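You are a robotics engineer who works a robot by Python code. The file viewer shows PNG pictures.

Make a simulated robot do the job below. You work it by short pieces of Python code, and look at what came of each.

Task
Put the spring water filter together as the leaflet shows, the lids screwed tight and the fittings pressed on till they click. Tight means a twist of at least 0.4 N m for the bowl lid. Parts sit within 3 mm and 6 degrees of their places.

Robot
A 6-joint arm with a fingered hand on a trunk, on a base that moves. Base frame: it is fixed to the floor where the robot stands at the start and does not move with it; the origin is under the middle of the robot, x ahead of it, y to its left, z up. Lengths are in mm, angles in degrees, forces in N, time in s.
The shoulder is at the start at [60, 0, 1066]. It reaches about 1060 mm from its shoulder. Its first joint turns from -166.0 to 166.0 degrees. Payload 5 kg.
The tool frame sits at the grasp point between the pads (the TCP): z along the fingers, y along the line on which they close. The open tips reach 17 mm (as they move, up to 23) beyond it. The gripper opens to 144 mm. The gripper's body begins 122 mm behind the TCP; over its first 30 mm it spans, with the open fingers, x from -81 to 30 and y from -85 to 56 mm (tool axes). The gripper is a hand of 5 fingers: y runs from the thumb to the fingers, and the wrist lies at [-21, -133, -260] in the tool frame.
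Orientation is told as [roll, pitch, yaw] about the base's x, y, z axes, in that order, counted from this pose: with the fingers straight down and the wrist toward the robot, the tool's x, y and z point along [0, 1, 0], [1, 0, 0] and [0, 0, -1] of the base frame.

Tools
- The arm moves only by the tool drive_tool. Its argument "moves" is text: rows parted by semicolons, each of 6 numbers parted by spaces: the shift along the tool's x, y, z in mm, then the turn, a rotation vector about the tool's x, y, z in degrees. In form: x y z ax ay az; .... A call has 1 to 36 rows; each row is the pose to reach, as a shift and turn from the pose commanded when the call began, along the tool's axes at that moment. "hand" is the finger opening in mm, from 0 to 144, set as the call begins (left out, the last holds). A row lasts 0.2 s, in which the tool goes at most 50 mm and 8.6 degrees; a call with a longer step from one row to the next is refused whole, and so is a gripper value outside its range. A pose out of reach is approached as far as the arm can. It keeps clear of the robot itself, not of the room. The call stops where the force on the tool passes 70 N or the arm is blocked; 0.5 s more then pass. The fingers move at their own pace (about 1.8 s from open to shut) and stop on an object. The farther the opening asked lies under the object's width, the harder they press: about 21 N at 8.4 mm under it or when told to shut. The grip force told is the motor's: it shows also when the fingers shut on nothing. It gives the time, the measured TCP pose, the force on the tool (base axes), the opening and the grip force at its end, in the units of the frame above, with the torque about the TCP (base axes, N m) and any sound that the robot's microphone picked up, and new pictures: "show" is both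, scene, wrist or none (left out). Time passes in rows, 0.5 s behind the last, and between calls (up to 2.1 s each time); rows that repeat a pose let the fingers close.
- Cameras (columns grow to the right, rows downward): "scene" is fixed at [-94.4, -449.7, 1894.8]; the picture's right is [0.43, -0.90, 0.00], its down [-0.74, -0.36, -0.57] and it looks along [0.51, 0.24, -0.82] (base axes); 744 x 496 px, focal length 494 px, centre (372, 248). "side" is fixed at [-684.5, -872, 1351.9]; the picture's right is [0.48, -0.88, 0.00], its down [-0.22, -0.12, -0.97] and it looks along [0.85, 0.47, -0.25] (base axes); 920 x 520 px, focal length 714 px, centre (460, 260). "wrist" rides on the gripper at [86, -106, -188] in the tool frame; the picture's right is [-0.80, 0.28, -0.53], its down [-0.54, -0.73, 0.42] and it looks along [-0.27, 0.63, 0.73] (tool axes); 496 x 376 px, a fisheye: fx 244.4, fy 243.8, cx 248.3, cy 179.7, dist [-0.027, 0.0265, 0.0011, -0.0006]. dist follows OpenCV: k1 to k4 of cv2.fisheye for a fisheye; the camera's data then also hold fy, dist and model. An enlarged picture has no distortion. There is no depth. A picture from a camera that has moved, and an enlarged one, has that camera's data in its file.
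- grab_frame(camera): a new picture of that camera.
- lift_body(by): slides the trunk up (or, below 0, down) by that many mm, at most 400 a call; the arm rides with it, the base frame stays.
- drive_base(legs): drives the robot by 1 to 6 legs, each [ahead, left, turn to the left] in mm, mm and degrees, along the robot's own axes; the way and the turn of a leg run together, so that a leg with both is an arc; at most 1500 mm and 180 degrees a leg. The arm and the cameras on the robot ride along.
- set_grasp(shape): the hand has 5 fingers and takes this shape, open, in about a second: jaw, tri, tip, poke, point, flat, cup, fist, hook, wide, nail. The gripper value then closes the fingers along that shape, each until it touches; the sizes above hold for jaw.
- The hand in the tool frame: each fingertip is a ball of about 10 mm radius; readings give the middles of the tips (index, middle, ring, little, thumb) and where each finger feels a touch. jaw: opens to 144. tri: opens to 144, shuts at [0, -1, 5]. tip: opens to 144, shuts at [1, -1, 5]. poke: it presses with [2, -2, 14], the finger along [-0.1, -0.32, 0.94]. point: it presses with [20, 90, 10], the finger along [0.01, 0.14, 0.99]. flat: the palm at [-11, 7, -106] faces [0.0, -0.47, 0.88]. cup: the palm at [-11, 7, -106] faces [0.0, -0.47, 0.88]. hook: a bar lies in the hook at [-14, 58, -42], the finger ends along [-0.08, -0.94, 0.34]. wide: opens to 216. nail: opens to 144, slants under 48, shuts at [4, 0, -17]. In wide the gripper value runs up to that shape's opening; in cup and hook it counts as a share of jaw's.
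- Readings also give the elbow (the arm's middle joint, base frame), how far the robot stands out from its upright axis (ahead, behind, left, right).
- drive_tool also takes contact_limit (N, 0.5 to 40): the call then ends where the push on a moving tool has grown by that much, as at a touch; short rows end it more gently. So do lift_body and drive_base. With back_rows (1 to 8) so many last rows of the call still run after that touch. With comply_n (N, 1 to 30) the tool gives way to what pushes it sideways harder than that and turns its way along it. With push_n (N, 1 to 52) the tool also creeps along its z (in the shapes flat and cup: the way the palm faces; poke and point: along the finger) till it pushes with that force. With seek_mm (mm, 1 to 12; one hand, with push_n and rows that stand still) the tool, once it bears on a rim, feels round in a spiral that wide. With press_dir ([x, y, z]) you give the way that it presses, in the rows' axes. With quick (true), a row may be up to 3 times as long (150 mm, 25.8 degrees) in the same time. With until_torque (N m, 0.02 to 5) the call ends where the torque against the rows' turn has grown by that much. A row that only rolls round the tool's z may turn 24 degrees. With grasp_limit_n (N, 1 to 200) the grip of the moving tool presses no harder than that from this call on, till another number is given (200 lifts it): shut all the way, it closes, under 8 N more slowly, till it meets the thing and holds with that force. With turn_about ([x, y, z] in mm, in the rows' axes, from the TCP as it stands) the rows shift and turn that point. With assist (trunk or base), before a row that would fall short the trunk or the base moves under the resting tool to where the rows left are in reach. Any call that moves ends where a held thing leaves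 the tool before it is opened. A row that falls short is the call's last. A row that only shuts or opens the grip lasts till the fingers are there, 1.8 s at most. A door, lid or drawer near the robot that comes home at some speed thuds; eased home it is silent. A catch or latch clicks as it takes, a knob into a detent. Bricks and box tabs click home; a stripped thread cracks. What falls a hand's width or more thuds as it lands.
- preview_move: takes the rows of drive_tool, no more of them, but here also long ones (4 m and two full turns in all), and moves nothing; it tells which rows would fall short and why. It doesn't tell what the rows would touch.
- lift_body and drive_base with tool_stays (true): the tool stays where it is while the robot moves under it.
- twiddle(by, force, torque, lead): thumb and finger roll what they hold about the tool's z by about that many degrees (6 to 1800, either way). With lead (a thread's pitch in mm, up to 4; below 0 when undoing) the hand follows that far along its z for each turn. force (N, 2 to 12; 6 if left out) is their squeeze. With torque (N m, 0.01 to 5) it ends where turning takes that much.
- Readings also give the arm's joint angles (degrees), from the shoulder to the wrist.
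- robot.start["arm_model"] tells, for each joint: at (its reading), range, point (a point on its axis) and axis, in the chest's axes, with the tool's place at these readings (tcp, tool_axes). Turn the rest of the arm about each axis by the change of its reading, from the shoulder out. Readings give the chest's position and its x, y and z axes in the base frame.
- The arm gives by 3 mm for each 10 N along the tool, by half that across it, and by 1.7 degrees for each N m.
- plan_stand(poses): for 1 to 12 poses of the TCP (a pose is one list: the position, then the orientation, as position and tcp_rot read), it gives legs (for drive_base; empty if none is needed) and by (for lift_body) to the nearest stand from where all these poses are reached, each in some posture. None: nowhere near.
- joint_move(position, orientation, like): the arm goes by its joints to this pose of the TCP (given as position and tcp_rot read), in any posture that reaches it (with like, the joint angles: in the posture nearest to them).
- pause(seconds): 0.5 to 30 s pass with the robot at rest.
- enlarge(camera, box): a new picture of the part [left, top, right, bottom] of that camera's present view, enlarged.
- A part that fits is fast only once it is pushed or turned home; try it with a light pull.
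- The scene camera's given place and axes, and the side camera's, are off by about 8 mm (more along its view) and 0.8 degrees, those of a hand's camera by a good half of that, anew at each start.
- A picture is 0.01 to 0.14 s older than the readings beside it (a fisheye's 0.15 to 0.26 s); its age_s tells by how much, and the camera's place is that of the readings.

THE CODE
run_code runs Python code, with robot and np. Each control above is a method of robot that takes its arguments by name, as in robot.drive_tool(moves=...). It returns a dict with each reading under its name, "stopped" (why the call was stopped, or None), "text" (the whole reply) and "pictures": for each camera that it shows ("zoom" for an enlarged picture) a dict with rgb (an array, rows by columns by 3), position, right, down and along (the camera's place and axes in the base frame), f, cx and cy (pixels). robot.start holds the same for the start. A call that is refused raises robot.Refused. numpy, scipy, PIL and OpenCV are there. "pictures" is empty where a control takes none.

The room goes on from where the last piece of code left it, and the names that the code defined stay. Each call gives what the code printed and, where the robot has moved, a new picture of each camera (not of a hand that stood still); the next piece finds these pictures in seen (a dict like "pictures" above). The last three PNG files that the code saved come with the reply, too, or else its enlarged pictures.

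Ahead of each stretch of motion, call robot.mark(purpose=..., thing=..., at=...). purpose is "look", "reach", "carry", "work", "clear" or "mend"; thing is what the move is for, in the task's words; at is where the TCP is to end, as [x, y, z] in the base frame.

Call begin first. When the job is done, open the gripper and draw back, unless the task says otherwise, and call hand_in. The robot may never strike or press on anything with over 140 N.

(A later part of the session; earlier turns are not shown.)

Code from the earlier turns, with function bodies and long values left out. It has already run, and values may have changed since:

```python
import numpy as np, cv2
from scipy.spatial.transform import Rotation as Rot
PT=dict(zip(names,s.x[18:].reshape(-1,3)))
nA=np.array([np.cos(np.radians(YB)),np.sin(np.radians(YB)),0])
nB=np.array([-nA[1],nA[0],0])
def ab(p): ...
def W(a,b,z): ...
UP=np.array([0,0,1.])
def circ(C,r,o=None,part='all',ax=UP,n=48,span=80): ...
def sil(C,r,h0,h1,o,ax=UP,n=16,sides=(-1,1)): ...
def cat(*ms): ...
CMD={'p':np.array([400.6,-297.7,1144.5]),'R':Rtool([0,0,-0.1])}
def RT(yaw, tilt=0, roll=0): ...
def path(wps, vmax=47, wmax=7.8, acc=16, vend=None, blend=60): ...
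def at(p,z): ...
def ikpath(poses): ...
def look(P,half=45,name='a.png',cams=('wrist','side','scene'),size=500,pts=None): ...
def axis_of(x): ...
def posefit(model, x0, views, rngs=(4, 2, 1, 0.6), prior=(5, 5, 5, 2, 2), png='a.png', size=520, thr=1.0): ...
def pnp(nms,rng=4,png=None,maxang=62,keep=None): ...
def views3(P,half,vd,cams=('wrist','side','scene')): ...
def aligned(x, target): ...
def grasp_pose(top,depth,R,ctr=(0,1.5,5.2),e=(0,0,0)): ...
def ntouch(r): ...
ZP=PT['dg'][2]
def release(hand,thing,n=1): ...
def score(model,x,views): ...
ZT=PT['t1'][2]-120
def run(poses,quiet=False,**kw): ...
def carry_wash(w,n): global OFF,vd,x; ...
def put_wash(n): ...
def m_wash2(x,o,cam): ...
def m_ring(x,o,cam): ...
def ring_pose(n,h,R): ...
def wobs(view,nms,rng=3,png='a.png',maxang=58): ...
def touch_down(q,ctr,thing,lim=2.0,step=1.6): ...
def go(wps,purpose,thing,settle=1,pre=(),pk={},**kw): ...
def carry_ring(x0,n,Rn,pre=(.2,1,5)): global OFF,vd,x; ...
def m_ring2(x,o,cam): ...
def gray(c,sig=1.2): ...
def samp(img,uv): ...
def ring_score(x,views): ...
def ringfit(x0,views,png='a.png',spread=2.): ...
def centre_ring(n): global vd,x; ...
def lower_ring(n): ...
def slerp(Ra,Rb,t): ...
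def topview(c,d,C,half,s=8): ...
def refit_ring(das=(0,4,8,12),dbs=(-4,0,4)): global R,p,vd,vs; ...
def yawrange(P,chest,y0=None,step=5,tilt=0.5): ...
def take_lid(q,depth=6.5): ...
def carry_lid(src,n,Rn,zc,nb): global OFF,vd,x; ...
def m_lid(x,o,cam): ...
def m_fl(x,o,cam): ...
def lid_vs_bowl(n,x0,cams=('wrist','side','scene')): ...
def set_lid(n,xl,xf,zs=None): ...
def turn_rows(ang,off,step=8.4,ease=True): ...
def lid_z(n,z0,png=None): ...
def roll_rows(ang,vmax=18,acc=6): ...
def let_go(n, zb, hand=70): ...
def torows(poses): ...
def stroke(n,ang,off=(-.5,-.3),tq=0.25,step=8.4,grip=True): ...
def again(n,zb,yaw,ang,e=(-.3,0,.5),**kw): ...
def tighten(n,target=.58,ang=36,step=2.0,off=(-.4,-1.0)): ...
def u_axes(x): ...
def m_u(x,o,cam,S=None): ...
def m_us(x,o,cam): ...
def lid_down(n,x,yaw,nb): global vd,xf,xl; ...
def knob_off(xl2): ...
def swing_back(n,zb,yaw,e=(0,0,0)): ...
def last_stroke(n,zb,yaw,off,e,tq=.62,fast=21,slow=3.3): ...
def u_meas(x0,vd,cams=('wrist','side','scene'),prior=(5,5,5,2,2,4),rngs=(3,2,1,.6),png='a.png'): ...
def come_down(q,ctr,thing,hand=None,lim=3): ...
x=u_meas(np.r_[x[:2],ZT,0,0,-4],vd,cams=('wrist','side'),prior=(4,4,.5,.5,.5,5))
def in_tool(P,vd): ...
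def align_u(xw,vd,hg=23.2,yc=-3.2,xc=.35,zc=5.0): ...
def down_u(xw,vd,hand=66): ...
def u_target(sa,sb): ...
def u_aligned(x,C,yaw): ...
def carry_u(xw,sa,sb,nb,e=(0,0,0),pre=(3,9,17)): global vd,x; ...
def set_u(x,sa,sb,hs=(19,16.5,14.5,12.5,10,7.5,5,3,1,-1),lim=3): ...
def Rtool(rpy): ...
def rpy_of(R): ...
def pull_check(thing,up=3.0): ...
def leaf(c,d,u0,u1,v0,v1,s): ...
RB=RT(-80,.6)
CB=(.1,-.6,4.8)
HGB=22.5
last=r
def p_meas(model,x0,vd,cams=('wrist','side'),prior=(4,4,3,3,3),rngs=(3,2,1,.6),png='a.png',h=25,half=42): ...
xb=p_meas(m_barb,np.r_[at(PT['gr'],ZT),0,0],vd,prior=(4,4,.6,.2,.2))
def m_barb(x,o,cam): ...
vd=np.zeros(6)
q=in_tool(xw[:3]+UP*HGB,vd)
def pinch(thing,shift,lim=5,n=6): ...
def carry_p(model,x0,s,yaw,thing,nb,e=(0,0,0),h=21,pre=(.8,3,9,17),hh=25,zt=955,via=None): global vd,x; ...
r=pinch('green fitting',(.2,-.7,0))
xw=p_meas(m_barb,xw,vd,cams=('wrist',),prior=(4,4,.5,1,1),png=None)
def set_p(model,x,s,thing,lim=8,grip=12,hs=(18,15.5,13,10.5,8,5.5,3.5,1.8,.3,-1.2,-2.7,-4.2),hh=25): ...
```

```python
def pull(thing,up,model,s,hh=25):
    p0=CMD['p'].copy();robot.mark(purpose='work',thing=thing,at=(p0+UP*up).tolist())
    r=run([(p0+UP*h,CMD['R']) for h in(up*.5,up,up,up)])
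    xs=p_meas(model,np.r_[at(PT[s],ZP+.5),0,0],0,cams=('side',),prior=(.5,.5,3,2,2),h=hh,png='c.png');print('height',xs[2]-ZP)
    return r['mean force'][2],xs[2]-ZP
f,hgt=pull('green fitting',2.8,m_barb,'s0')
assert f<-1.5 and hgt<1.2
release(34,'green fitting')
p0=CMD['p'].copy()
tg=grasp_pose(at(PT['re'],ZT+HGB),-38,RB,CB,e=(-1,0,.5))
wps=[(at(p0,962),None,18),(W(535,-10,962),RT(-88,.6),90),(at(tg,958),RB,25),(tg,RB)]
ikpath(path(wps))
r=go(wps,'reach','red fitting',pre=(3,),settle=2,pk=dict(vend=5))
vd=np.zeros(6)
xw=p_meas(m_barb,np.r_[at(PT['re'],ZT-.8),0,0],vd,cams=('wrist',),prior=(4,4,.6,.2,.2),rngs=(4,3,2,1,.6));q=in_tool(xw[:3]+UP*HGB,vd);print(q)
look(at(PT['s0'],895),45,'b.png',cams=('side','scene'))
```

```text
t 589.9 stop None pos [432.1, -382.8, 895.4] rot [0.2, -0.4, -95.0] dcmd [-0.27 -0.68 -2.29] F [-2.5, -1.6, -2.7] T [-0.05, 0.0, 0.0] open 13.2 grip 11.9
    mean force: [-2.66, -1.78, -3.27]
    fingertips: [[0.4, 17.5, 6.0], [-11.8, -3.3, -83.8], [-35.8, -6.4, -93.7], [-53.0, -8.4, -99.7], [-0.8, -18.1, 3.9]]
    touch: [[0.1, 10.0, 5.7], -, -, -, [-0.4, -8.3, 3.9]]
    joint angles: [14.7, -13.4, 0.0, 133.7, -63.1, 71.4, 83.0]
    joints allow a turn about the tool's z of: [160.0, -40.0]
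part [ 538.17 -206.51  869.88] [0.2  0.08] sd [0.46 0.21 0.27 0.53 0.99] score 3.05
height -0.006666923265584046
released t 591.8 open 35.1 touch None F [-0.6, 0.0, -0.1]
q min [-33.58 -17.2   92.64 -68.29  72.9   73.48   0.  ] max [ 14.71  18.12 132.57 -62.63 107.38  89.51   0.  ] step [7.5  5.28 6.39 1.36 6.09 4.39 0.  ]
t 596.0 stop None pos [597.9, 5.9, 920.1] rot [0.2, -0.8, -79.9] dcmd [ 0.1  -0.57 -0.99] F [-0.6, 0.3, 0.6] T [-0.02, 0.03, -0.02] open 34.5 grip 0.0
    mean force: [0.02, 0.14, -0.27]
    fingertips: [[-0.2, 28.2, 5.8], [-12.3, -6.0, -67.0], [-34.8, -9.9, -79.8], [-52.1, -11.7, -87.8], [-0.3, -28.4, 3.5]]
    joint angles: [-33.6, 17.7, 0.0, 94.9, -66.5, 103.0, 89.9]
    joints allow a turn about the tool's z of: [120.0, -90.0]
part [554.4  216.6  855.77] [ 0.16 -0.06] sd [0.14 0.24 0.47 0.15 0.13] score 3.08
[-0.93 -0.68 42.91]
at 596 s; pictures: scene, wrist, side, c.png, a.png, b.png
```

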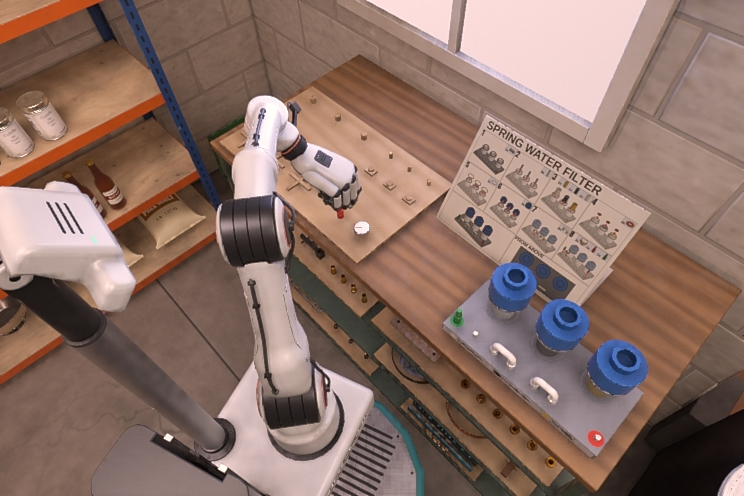

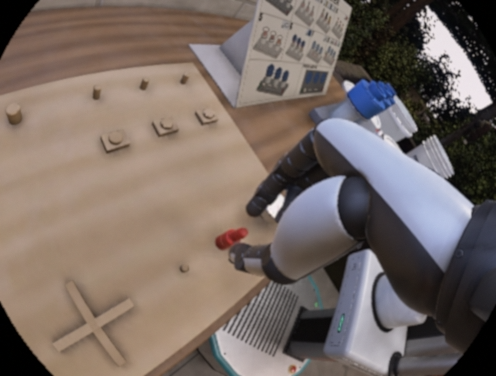

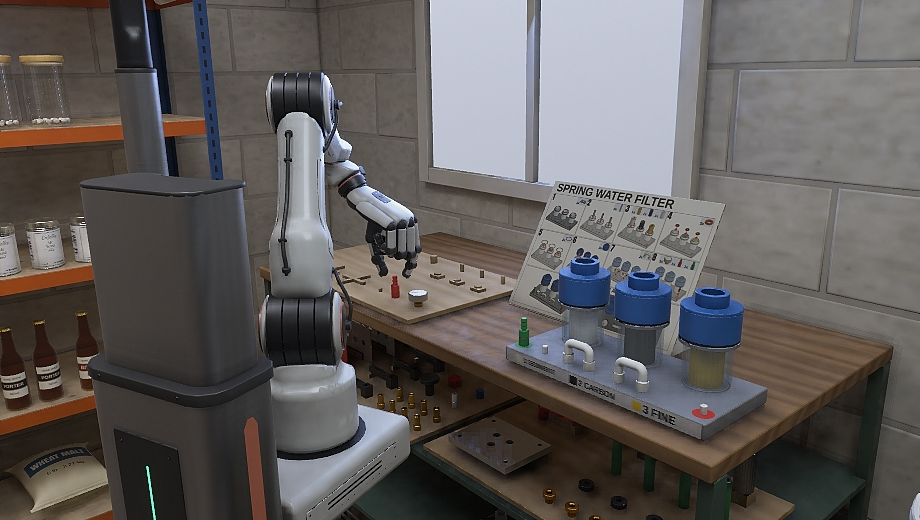

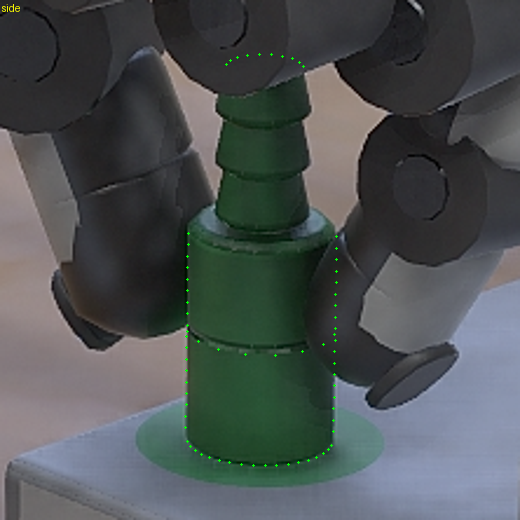

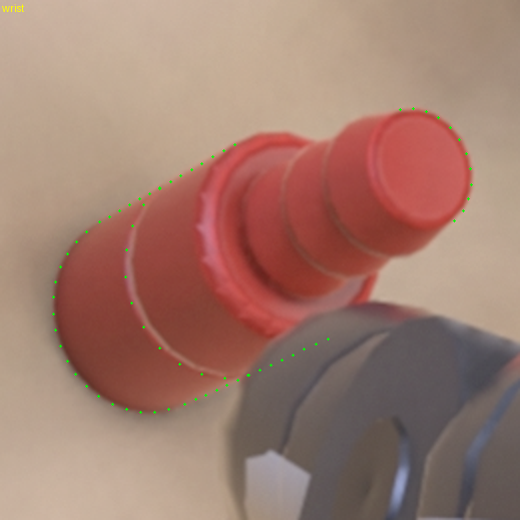

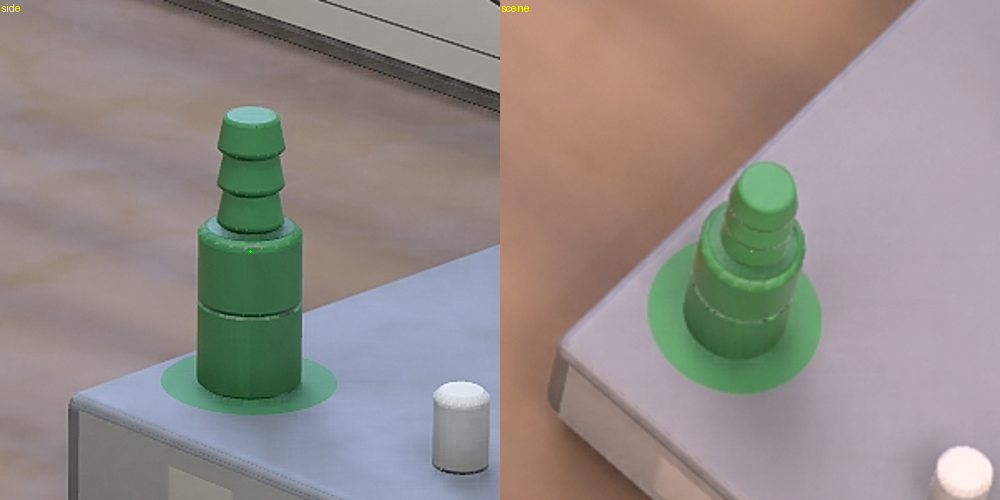

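```python
r=come_down(q,(.1,-.8,5.2),'red fitting',lim=2.5)
assert r['stopped'] is None and ntouch(r)==0
xw=p_meas(m_barb,xw,vd,cams=('wrist',),prior=(4,4,.6,.2,.2),png=None);q=in_tool(xw[:3]+UP*HGB,vd);print(q,r['fingertips'])
assert abs(q[0])<2.5 and abs(q[1])<3.5
r=pinch('red fitting',((q[0]+.1)*.8,(q[1]+1)*.8,0))
xw=p_meas(m_barb,xw,vd,cams=('wrist',),prior=(4,4,.5,1,1),png=None);print(in_tool(xw[:3]+axis_of(xw)*HGB,vd))
assert np.abs(xw[3:]).max()<3
carry_p(m_barb,np.r_[at(PT['re'],ZT),0,0],'s6',-30,'red fitting',['s1','dg','dr','s6'],zt=968)
```

```text
None [597.9, 6.0, 883.3] 34.5 None [-0.5, 0.0, -0.2]
part [556.46 219.6  854.45] [0.02 0.1 ] sd [0.14 0.26 0.43 0.16 0.14] score 2.93
[ 0.91 -3.24  5.44] [[-0.2, 28.2, 5.8], [-12.3, -6.0, -67.0], [-34.8, -9.9, -79.8], [-52.1, -11.7, -87.8], [-0.3, -28.4, 3.5]]
t 599.9 stop None pos [597.6, 8.0, 884.1] rot [0.1, -0.8, -79.9] dcmd [0.23 0.31 0.74] F [0.9, -0.2, 0.1] T [-0.01, 0.0, 0.02] open 15.2 grip 5.1
    mean force: [0.02, -0.12, 0.12]
    fingertips: [[0.8, 16.0, 6.7], [-12.1, -6.2, -76.3], [-35.2, -10.3, -87.1], [-49.7, -9.3, -94.8], [0.1, -18.8, 3.4]]
    touch: [[0.0, 9.1, 6.0], -, -, -, [0.0, -10.4, 3.2]]
    joint angles: [-33.7, 19.8, 0.0, 97.3, -64.6, 98.1, 94.7]
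    joints allow a turn about the tool's z of: [120.0, -80.0]
part [554.98 218.85 854.56] [1.66 0.02] sd [0.14 0.28 0.46 0.29 0.2 ] score 2.46
[-0.22 -0.06  6.37]
q min [-33.74 -13.95  91.98 -69.13  52.18  54.2    0.  ] max [ 61.65  19.23 123.83 -52.75 112.54  93.39   0.  ] step [7.56 4.87 5.08 2.74 6.23 5.46 0.  ]
t 606.4 stop None pos [304.5, -719.2, 918.0] rot [0.0, -0.5, -110.1] dcmd [-1.13 -0.1   0.04] F [0.0, 0.0, -0.6] T [0.0, 0.0, -0.03] open 15.2 grip 5.3
    mean force: [-0.11, -0.09, 0.12]
    fingertips: [[0.8, 16.0, 6.7], [-11.5, -3.9, -80.8], [-35.9, -7.1, -90.5], [-52.1, -7.6, -98.4], [0.0, -17.9, 4.1]]
    touch: [[1.0, 9.9, 6.6], -, -, -, [1.4, -9.8, 4.4]]
    joint angles: [61.6, 8.7, 0.0, 106.9, -54.1, 52.5, 58.9]
    joints allow a turn about the tool's z of: [110.0, -30.0]
pnp [-0.48 -0.84  0.18  0.05 -0.03  0.01] {'s6': 0.2}
part [ 540.88 -564.31  890.4 ] [ 3.24 -3.76] sd [0.12 0.06 0.06 0.17 0.25] score 2.53
off [ 2.31  1.71 20.51] in tool [ 1.33 -1.53  5.69]
at 606 s; pictures: scene, wrist, side, c.png, a.png, b.png
```

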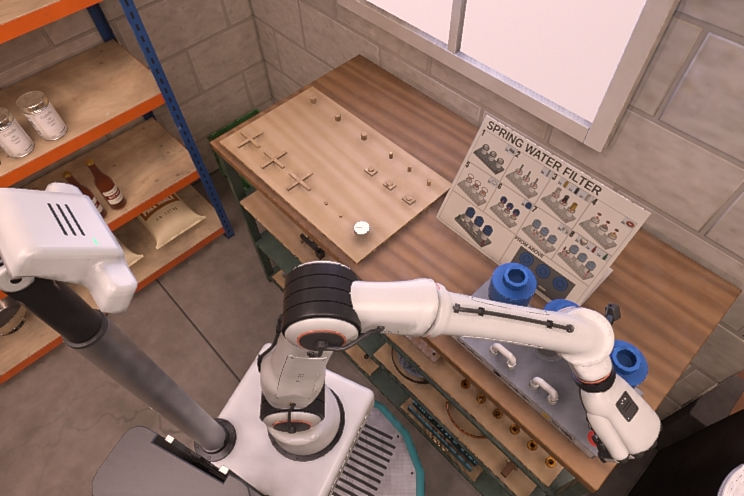

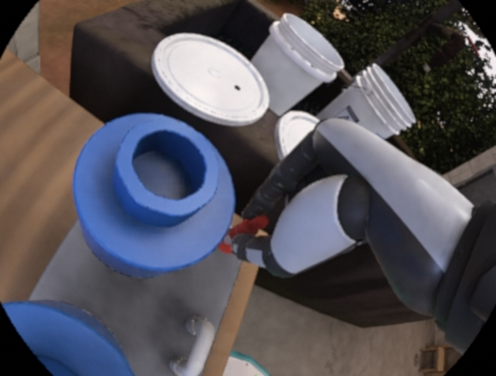

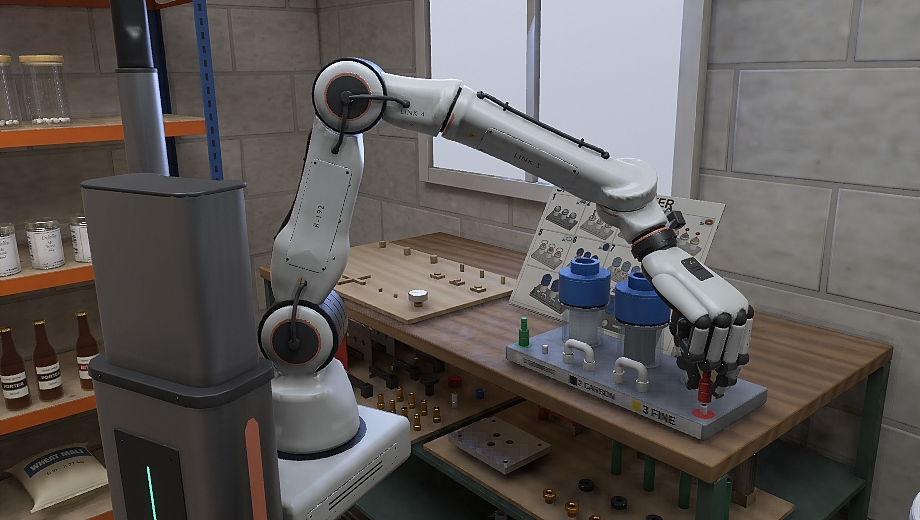

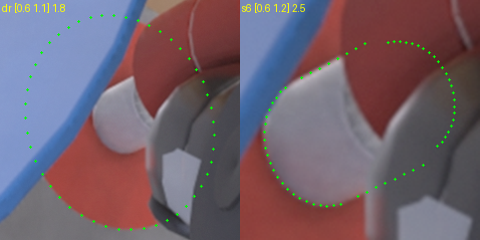

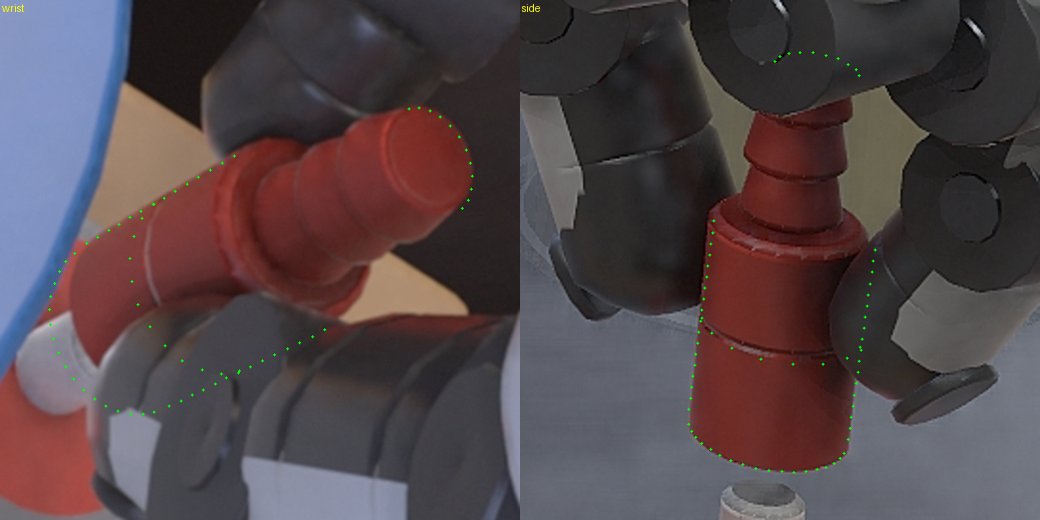

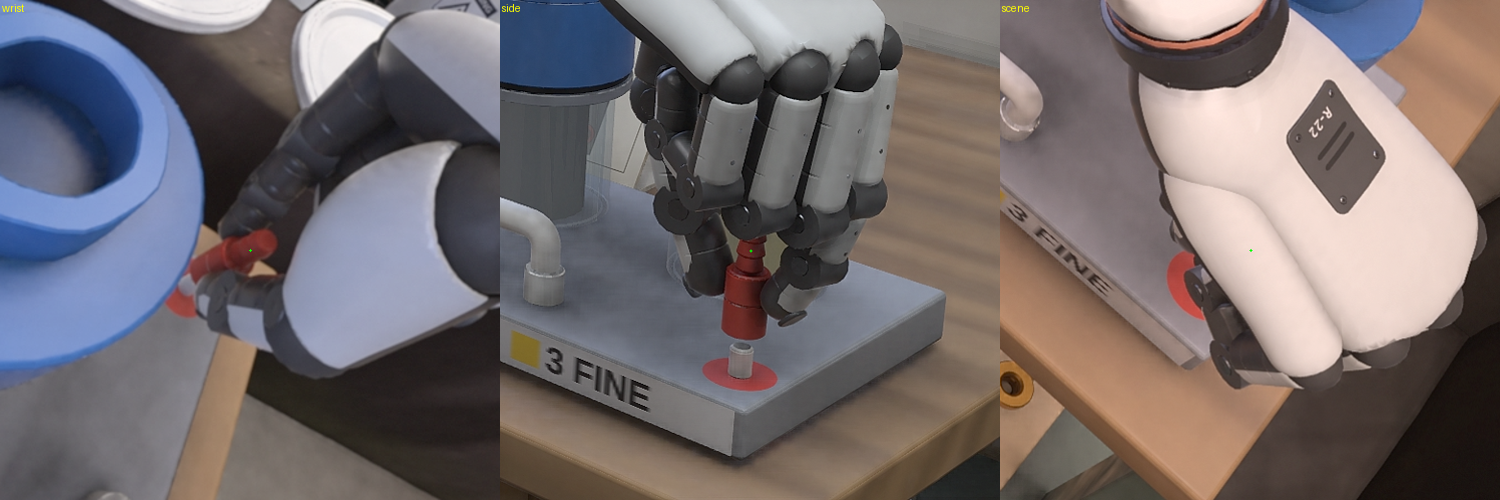

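```python
C=at(PT['s6'],ZP);vs=views3(C+UP*45,42,vd,('wrist','side'))
cands=[]
for da in(-1.5,0,1.5):
  for ty in(-3,0,3):
    for dz in(20,21.5):
        x0=np.r_[C+UP*dz+nA*da+nB*.3,3.2,ty]
        xx,sd=posefit(m_barb,x0,vs,rngs=(1.5,1,.6),prior=(4,4,3,4,4),png=None);cands.append((score(m_barb,xx,vs),xx))
cands.sort(key=lambda c:-c[0])
for s_,xx in cands[:5]: print(round(s_,2),(xx[:3]-C)@np.c_[nA,nB,UP],xx[3:])
x,sd=posefit(m_barb,cands[0][1],vs,rngs=(.6,),png='a.png',size=700);print(in_tool(x[:3]+axis_of(x)*22.5,vd))
```

```text
2.54 [ 2.31  1.65 20.54] [ 3.19 -3.54]
2.54 [ 2.3   1.64 20.54] [ 3.25 -3.62]
2.54 [ 2.26  1.67 20.51] [ 3.23 -3.64]
2.54 [ 2.25  1.65 20.54] [ 3.23 -3.55]
2.53 [ 2.23  1.58 20.63] [ 3.16 -3.33]
[ 1.4  -1.53  5.65]
at 606 s; pictures: a.png
```

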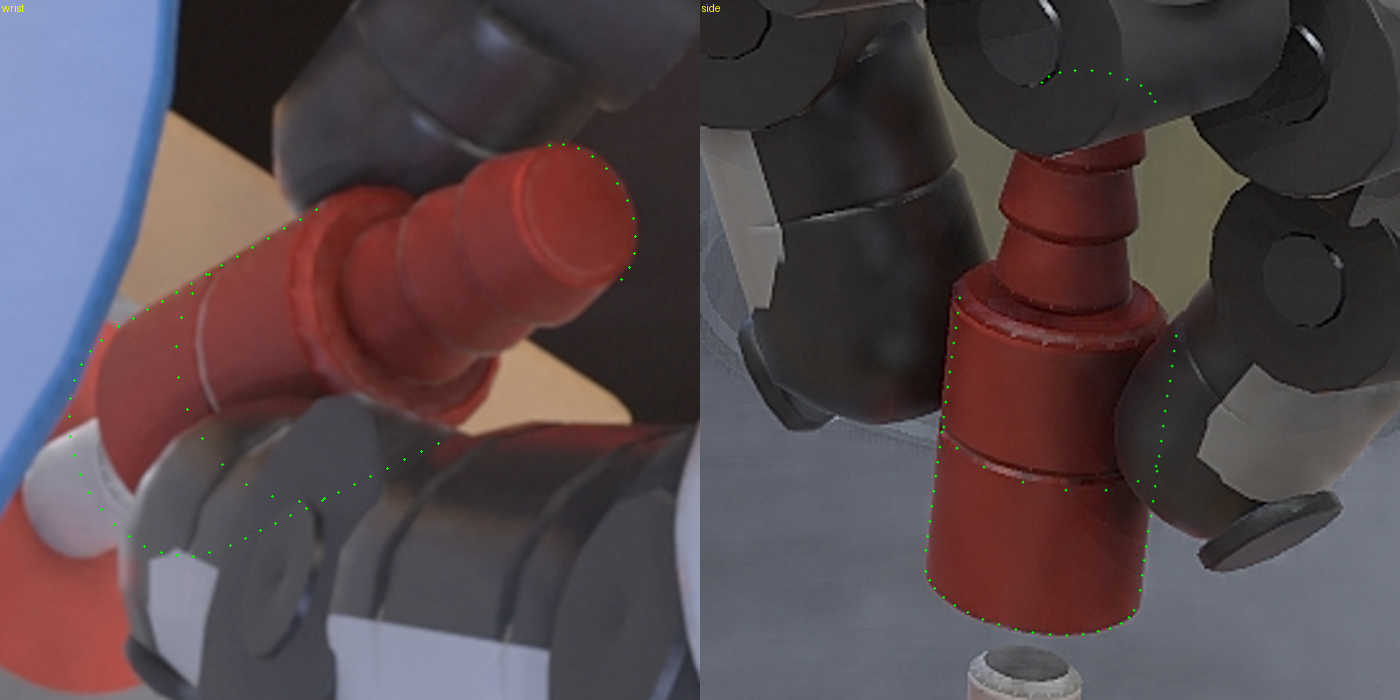

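```python
def noblue(c):
    a=c['rgb'].astype(int);m=((a[...,2]-a[...,0]>35)).astype(np.uint8);m=cv2.morphologyEx(m,cv2.MORPH_OPEN,np.ones((5,5),np.uint8));m=cv2.dilate(m,np.ones((9,9),np.uint8))
    c2={k:v for k,v in c.items() if isinstance(k,str)};c2['rgb']=cv2.inpaint(np.ascontiguousarray(c['rgb']),m,5,cv2.INPAINT_TELEA);return c2
vs2=[(noblue(vs[0][0]),vs[0][1]),vs[1]]
def m_barb2(x,o,cam):
    C=x[:3];ax=axis_of(x)
    if cam=='side':
        return cat(sil(C,9.45,1.5,13,o,ax,n=12),circ(C+ax*.2,9.3,o,'near',ax,n=36),circ(C+ax*15.3,9.45,o,'near',ax,n=20,span=60),circ(C+ax*29.2,9.3,o,'near',ax,n=20,span=60))
    P,Tn=cat(sil(C,9.45,1.5,28,o,ax,n=14),circ(C+ax*.2,9.3,o,'near',ax,n=48),circ(C+ax*50.4,5.2,o,'far',ax,n=30),circ(C+ax*15.3,9.45,o,'near',ax,n=40))
    return P,Tn
cands=[]
for da in(-1.5,0,1.5):
  for ty in(-2,0,2):
    for dz in(20.5,21.5):
        x0=np.r_[C+UP*dz+nA*da+nB*(.3+.55*da),3.2,ty]
        xx,sd=posefit(m_barb2,x0,vs2,rngs=(1,.6,.4),prior=(4,4,3,4,4),png=None);cands.append((score(m_barb2,xx,vs2),xx))
cands.sort(key=lambda c:-c[0])
for s_,xx in cands[:8]: print(round(s_,2),(xx[:3]-C)@np.c_[nA,nB,UP],xx[3:])
x,sd=posefit(m_barb2,cands[0][1],vs2,rngs=(.4,),png='a.png',size=700);print(in_tool(x[:3]+axis_of(x)*22.5,vd))
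```

```text
2.58 [ 0.4   0.39 21.31] [2.48 0.08]
2.57 [ 0.35  0.38 21.3 ] [2.5  0.01]
2.57 [ 0.59  0.52 21.27] [ 2.62 -0.39]
2.57 [ 0.34  0.4  21.17] [2.67 0.34]
2.55 [ 0.53  0.53 20.97] [ 2.76 -0.7 ]
2.55 [ 1.11  0.91 20.89] [ 2.94 -1.54]
2.54 [ 0.52  0.52 20.92] [ 2.67 -0.93]
2.54 [ 0.83  0.68 21.24] [ 2.65 -0.53]
[ 0.73 -1.01  4.83]
at 606 s; pictures: a.png
```

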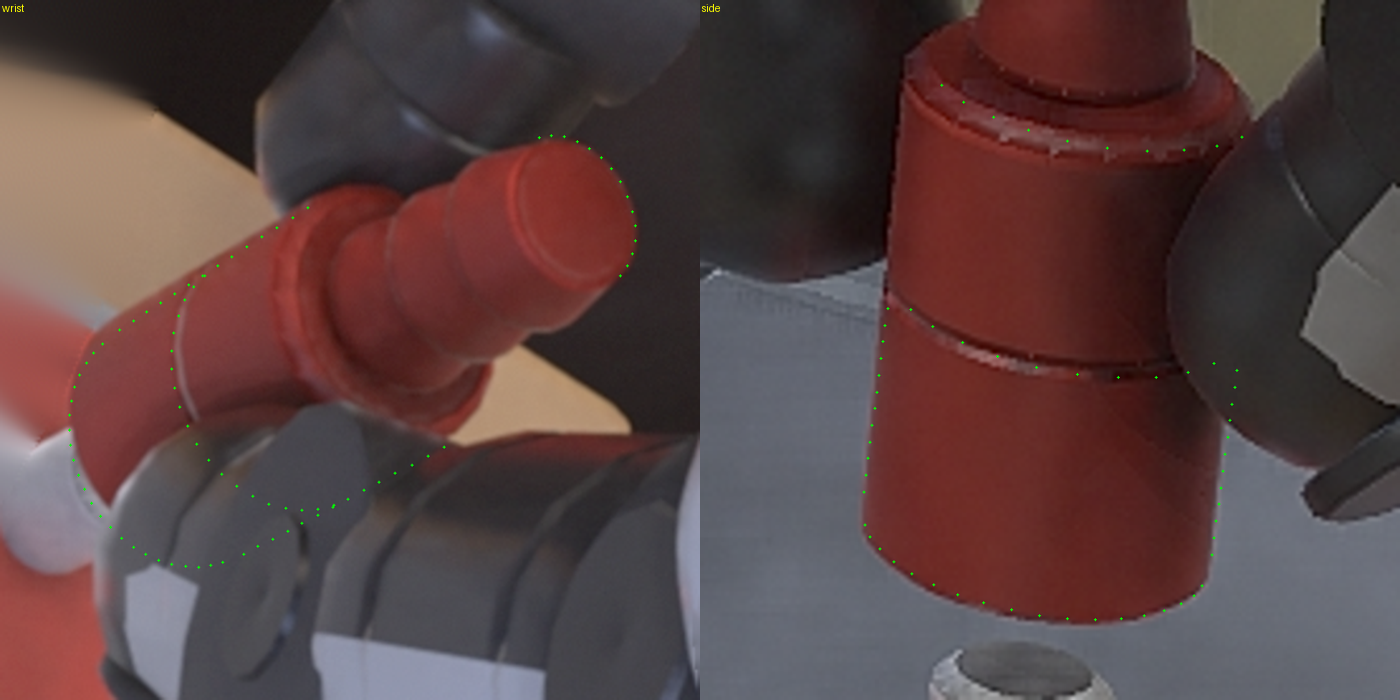

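```python
xs=set_p(m_barb2,x,'s6','red fitting',hs=(19.5,17.5,15.5,13,10.5,8,5.5,3.5,1.8,.3,-1.2,-2.7,-4.2))
```

```text
t 609.2 stop None pos [304.4, -717.7, 895.8] rot [0.8, -3.0, -110.1] dcmd [-0.69  0.46  3.38] F [-2.2, -0.7, 7.0] T [-0.03, -0.02, -0.05] open 15.6 grip 12.4
    fingertips: [[0.8, 16.0, 6.7], [-11.6, -2.6, -83.8], [-35.2, -6.0, -92.2], [-51.7, -7.8, -100.3], [1.4, -16.9, 3.8]]
    touch: [[-0.3, 10.2, 4.9], -, -, -, [1.9, -8.9, 4.0]]
    joint angles: [60.8, 8.9, 0.0, 110.9, -59.6, 48.1, 68.4]
    joints allow a turn about the tool's z of: [180.0, -30.0]
    heard: snap
height by arm -0.8922236108168136
part [ 538.41 -565.72  869.43] [1.04 4.44] sd [0.49 0.11 0.29 0.38 0.62] score 2.4
height -0.4531168808221082
at 609 s; pictures: scene, wrist, side, a.png
```

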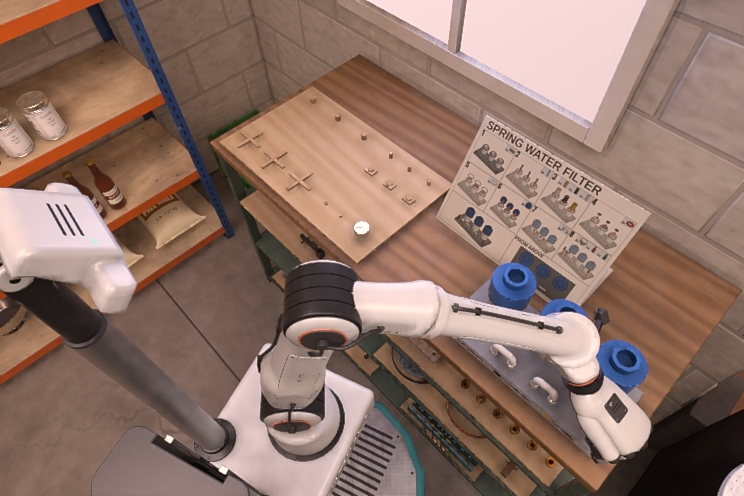

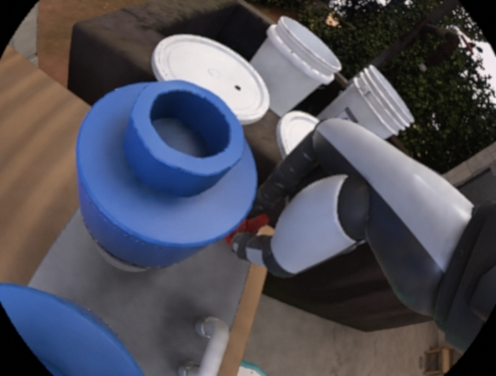

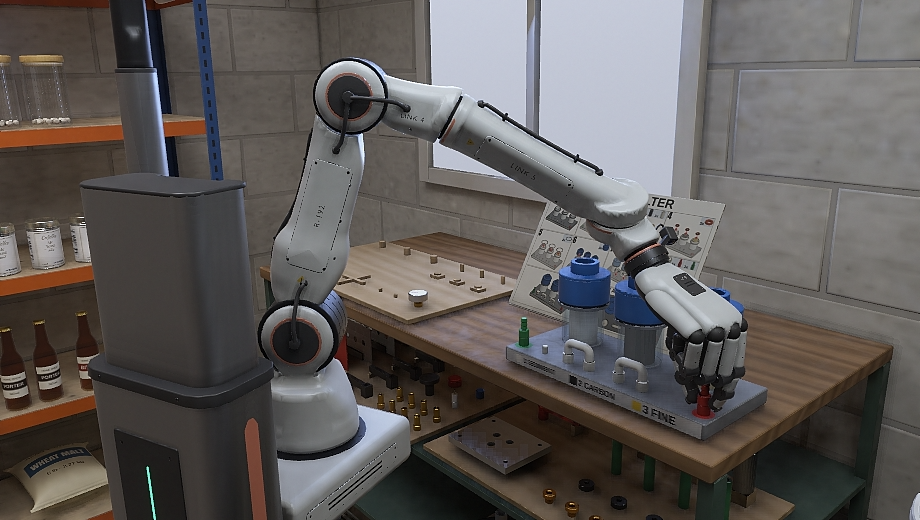

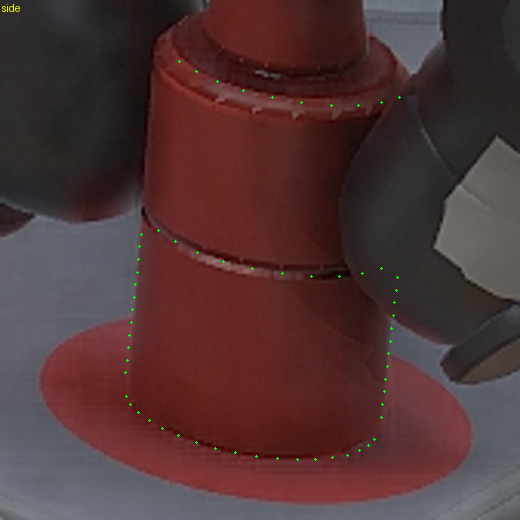

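```python
f,hgt=pull('red fitting',6.0,m_barb2,'s6')
assert f<-1.5 and hgt<1.2
release(36,'red fitting')
def m_gauge(x,o,cam):
    C=x[:3];ax=axis_of(x)
    if cam=='side':
        return cat(sil(C,9.45,1.5,8,o,ax,n=8),circ(C+ax*.2,9.3,o,'near',ax,n=32),circ(C+ax*15.4,20.9,o,'near',ax,n=60),sil(C,21,17,27,o,ax,n=6),circ(C+ax*29.8,19.3,o,'far',ax,n=40))
    return cat(circ(C+ax*15.4,20.9,o,'near',ax,n=60),circ(C+ax*30,18.9,o,'all',ax,n=60))
RG=RT(-79,.6,7);CG=(.1,-.8,4.8);HGG=21.8
p0=CMD['p'].copy();Rs=RT(-110,.6)
tg=PT['ga']+UP*(ZT+HGG+27-PT['ga'][2])-RG@np.array(CG)
wps=[(at(p0,968),None,18),(W(529,-480,968),Rs,50),(W(528,-110,968),Rs,60),(at(tg,950),RG,22),(tg,RG)]
ikpath(path(wps))
r=go(wps,'reach','gauge',pre=(3,),settle=2,pk=dict(vend=5),hand=58)
vd=np.zeros(6)
xs=p_meas(m_gauge,np.r_[at(PT['ga'],ZT),0,0],vd,cams=('side',),prior=(.5,.5,1,.2,.2),png='c.png',h=16,half=36)
xw=p_meas(m_gauge,np.r_[at(PT['ga'],ZT-.5),0,0],vd,cams=('wrist',),prior=(4,4,.6,.2,.2),rngs=(4,3,2,1,.6),h=20,half=36);q=in_tool(xw[:3]+UP*HGG,vd);print(q)
look(at(PT['s6'],895),45,'b.png',cams=('side','scene'))
```

```text
t 610.1 stop None pos [303.9, -719.1, 896.6] rot [0.7, -2.9, -110.2] dcmd [-1.19 -0.94 -1.82] F [-2.5, -1.3, -0.8] T [-0.01, 0.0, -0.01] open 15.5 grip 12.0
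    mean force: [-2.38, -0.3, -0.53]
    fingertips: [[0.8, 16.0, 6.7], [-11.6, -2.6, -83.8], [-35.2, -6.0, -92.2], [-51.7, -7.8, -100.3], [1.4, -16.9, 3.8]]
    touch: [[-0.1, 10.3, 4.8], -, -, -, [1.6, -9.4, 3.7]]
    joint angles: [60.8, 8.9, 0.0, 110.7, -59.3, 48.5, 67.7]
    joints allow a turn about the tool's z of: [180.0, -30.0]
part [ 538.43 -565.81  869.45] [0.62 4.55] sd [0.49 0.11 0.29 0.42 0.63] score 2.44
height -0.43128384862529856
Traceback (most recent call last):
  File "code168", line 2, in <module>
    assert f<-1.5 and hgt<1.2
           ^^^^^^^^^^^^^^^^^^
AssertionError
at 610 s; pictures: scene, wrist, side, c.png
```

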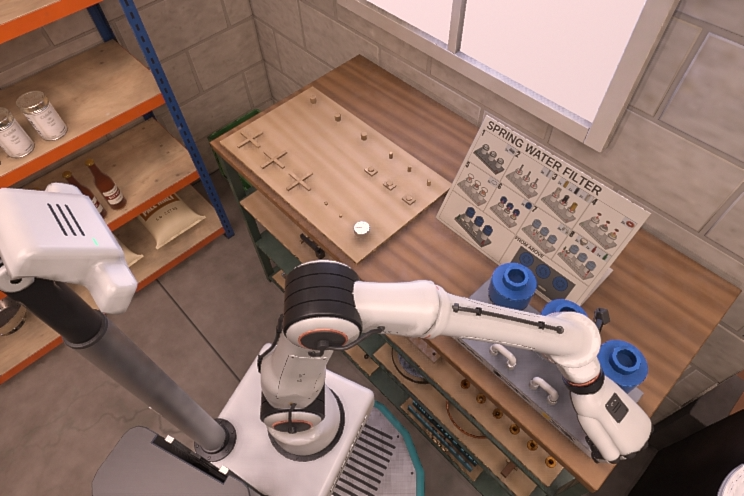

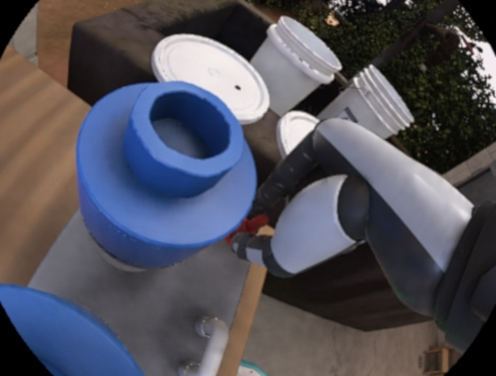

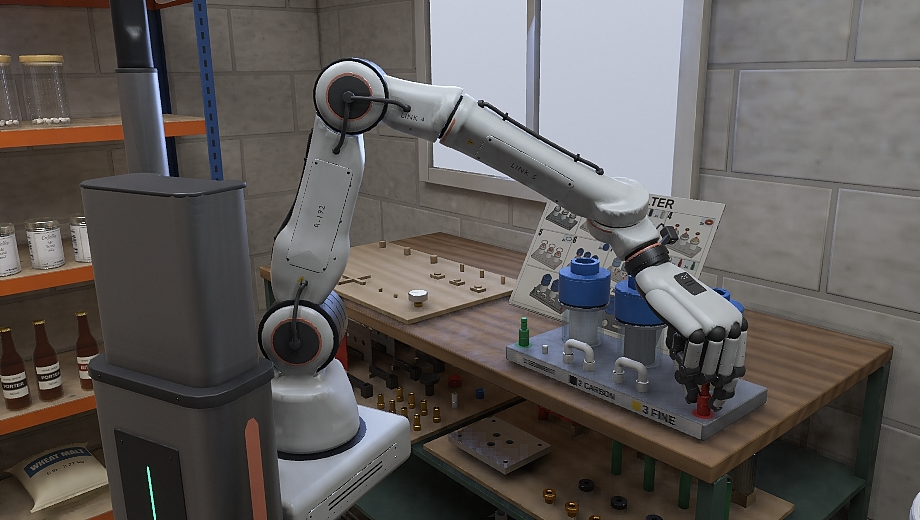

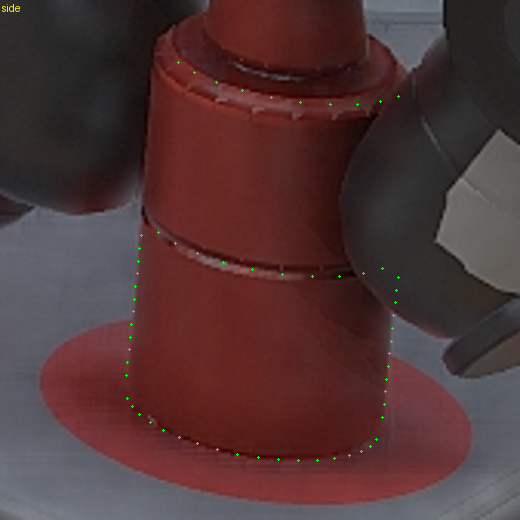

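```python
f,hgt=pull('red fitting',1.7,m_barb2,'s6')
assert f<-1.5 and hgt<1.2
release(36,'red fitting')
def m_gauge(x,o,cam):
    C=x[:3];ax=axis_of(x)
    if cam=='side':
        return cat(sil(C,9.45,1.5,8,o,ax,n=8),circ(C+ax*.2,9.3,o,'near',ax,n=32),circ(C+ax*15.4,20.9,o,'near',ax,n=60),sil(C,21,17,27,o,ax,n=6),circ(C+ax*29.8,19.3,o,'far',ax,n=40))
    return cat(circ(C+ax*15.4,20.9,o,'near',ax,n=60),circ(C+ax*30,18.9,o,'all',ax,n=60))
RG=RT(-79,.6,7);CG=(.1,-.8,4.8);HGG=21.8
p0=CMD['p'].copy();Rs=RT(-110,.6)
tg=at(PT['ga'],ZT+HGG+27)-RG@np.array(CG)
wps=[(at(p0,968),None,18),(W(529,-480,968),Rs,50),(W(528,-110,968),Rs,60),(at(tg,950),RG,22),(tg,RG)]
ikpath(path(wps))
r=go(wps,'reach','gauge',pre=(3,),settle=2,pk=dict(vend=5),hand=58)
vd=np.zeros(6)
xs=p_meas(m_gauge,np.r_[at(PT['ga'],ZT),0,0],vd,cams=('side',),prior=(.5,.5,1,.2,.2),png='c.png',h=16,half=36)
xw=p_meas(m_gauge,np.r_[at(PT['ga'],ZT-.5),0,0],vd,cams=('wrist',),prior=(4,4,.6,.2,.2),rngs=(4,3,2,1,.6),h=20,half=36);q=in_tool(xw[:3]+UP*HGG,vd);print(q)
xr=p_meas(m_barb,np.r_[at(PT['s6'],ZP),0,0],0,cams=('side','scene'),png='b.png');print('red',xr[:3]-at(PT['s6'],ZP))
```

```text
t 611.0 stop None pos [303.6, -718.6, 897.1] rot [0.6, -2.9, -110.2] dcmd [-1.49 -0.44 -3.02] F [-2.1, -2.4, -5.6] T [0.0, 0.05, -0.02] open 15.1 grip 11.8
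    mean force: [-2.01, -2.84, -5.17]
    fingertips: [[1.3, 18.2, 5.4], [-11.6, -2.6, -83.8], [-35.2, -6.0, -92.2], [-51.7, -7.8, -100.3], [1.4, -16.9, 3.8]]
    touch: [[-0.2, 10.9, 6.4], -, -, -, [1.8, -8.1, 4.0]]
    joint angles: [60.8, 8.7, 0.0, 110.8, -59.2, 48.6, 67.6]
    joints allow a turn about the tool's z of: [180.0, -30.0]
part [ 538.42 -565.77  869.33] [0.63 4.82] sd [0.49 0.11 0.29 0.41 0.62] score 2.45
height -0.5524549732314199
released t 613.4 open 36.3 touch None F [-0.1, 0.1, 0.3]
q min [-28.95 -13.91 106.98 -67.25  49.62  56.51   0.  ] max [ 60.76   7.9  123.62 -55.16 103.   100.95   0.  ] step [7.46 4.28 4.33 1.99 5.72 4.51 0.  ]
t 618.8 stop None pos [565.8, -71.5, 910.1] rot [6.8, -0.7, -79.2] dcmd [-0.84  1.8   0.26] F [0.0, 0.2, -0.8] T [0.02, -0.01, 0.01] open 57.0 grip 0.0
    mean force: [-0.31, -0.13, -0.23]
    fingertips: [[0.8, 38.8, 6.5], [-12.0, -5.8, -67.7], [-34.1, -10.1, -77.8], [-50.8, -11.7, -87.9], [-0.3, -41.3, 3.8]]
    joint angles: [-28.8, 3.8, 0.0, 114.5, -65.1, 87.3, 100.6]
    joints allow a turn about the tool's z of: [130.0, -70.0]
part [556.15 131.9  856.27] [ 0.13 -0.25] sd [0.41 0.27 0.16 0.13 0.14] score 3.98
part [555.95 130.33 856.08] [0.08 0.06] sd [0.13 0.25 0.37 0.17 0.18] score 3.68
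[-4.58  1.32 33.99]
part [ 538.51 -565.97  870.04] [-0.08 -0.32] sd [0.07 0.04 0.07 0.12 0.16] score 3.37
red [-0.04  0.07  0.16]
at 619 s; pictures: scene, wrist, side, c.png, a.png, b.png
```

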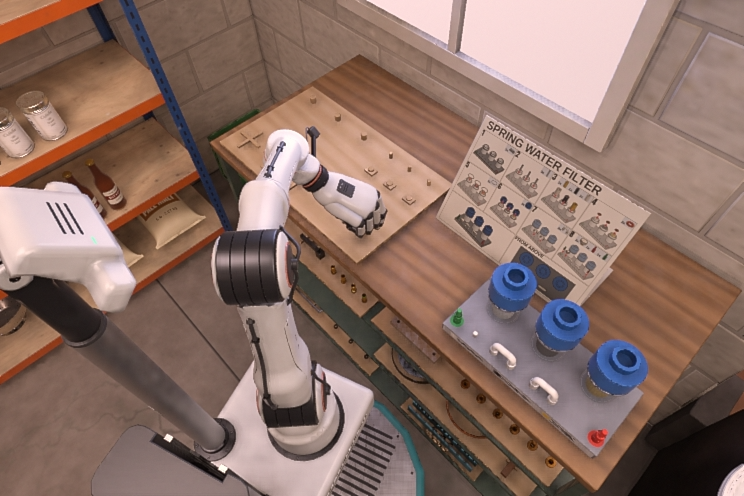

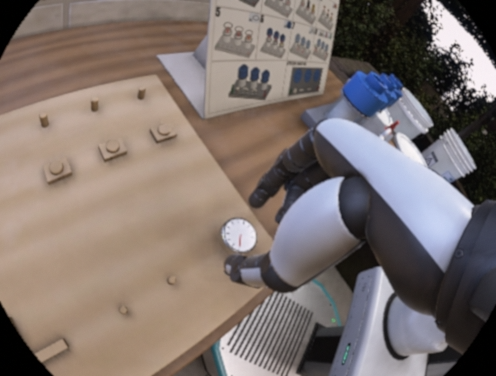

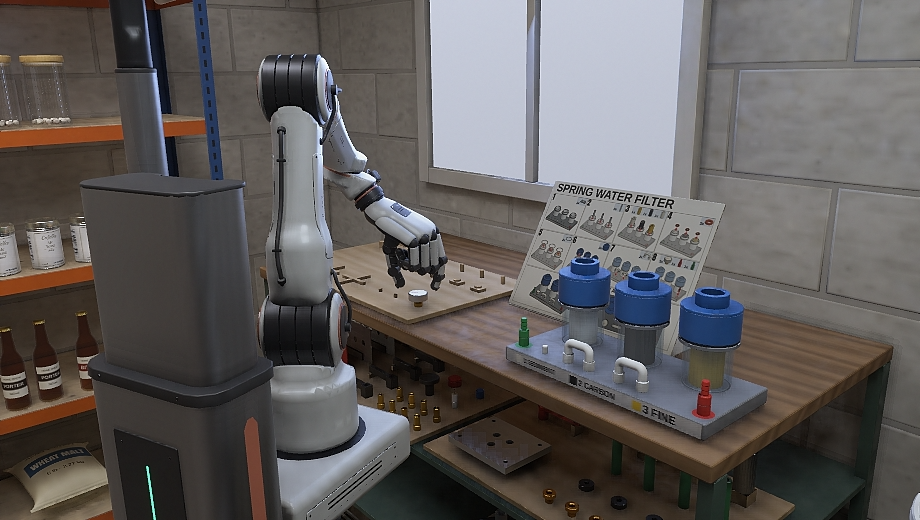

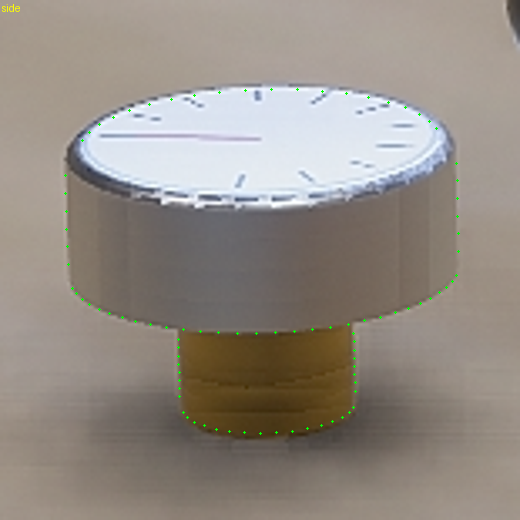

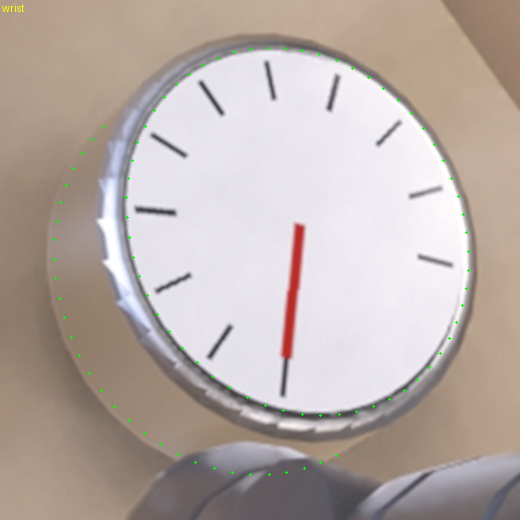

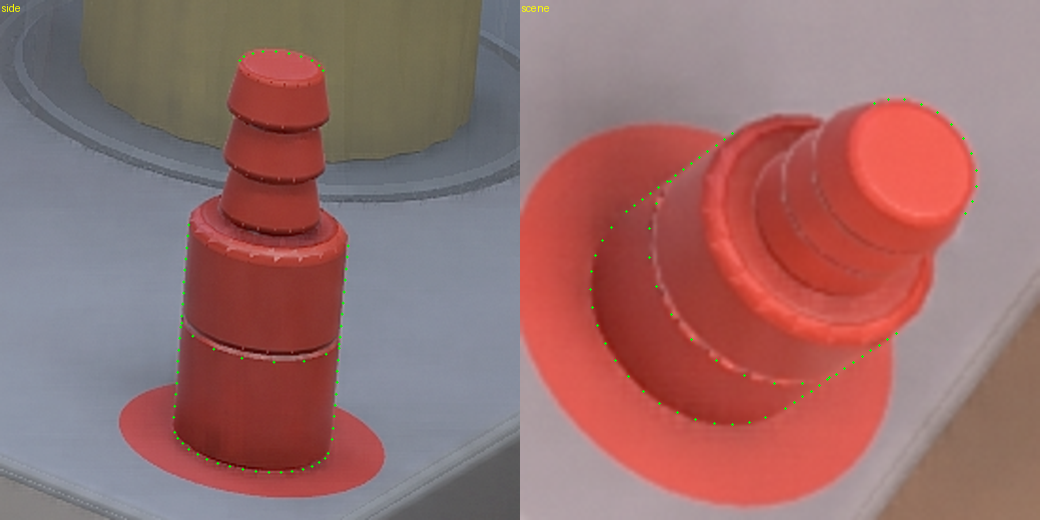

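```python
r=come_down(q,CG,'gauge',hand=53,lim=2.5)
assert r['stopped'] is None and ntouch(r)==0
xw=p_meas(m_gauge,xw,vd,cams=('wrist',),prior=(4,4,.6,.2,.2),h=20,half=36);q=in_tool(xw[:3]+UP*HGG,vd);print(q,r['fingertips'])
look(at(PT['ga'],885),60,'b.png')
```

```text
None [567.7, -75.3, 880.3] 53.3 None [-1.1, -0.2, 0.0]
part [555.77 132.52 854.44] [0.19 0.15] sd [0.13 0.22 0.31 0.18 0.19] score 3.44
[ 1.28 -3.28  3.08] [[0.4, 36.2, 6.1], [-11.8, -6.2, -66.6], [-35.3, -9.6, -79.4], [-51.2, -11.9, -88.7], [0.7, -36.9, 3.8]]
at 621 s; pictures: scene, wrist, side, a.png, b.png
```

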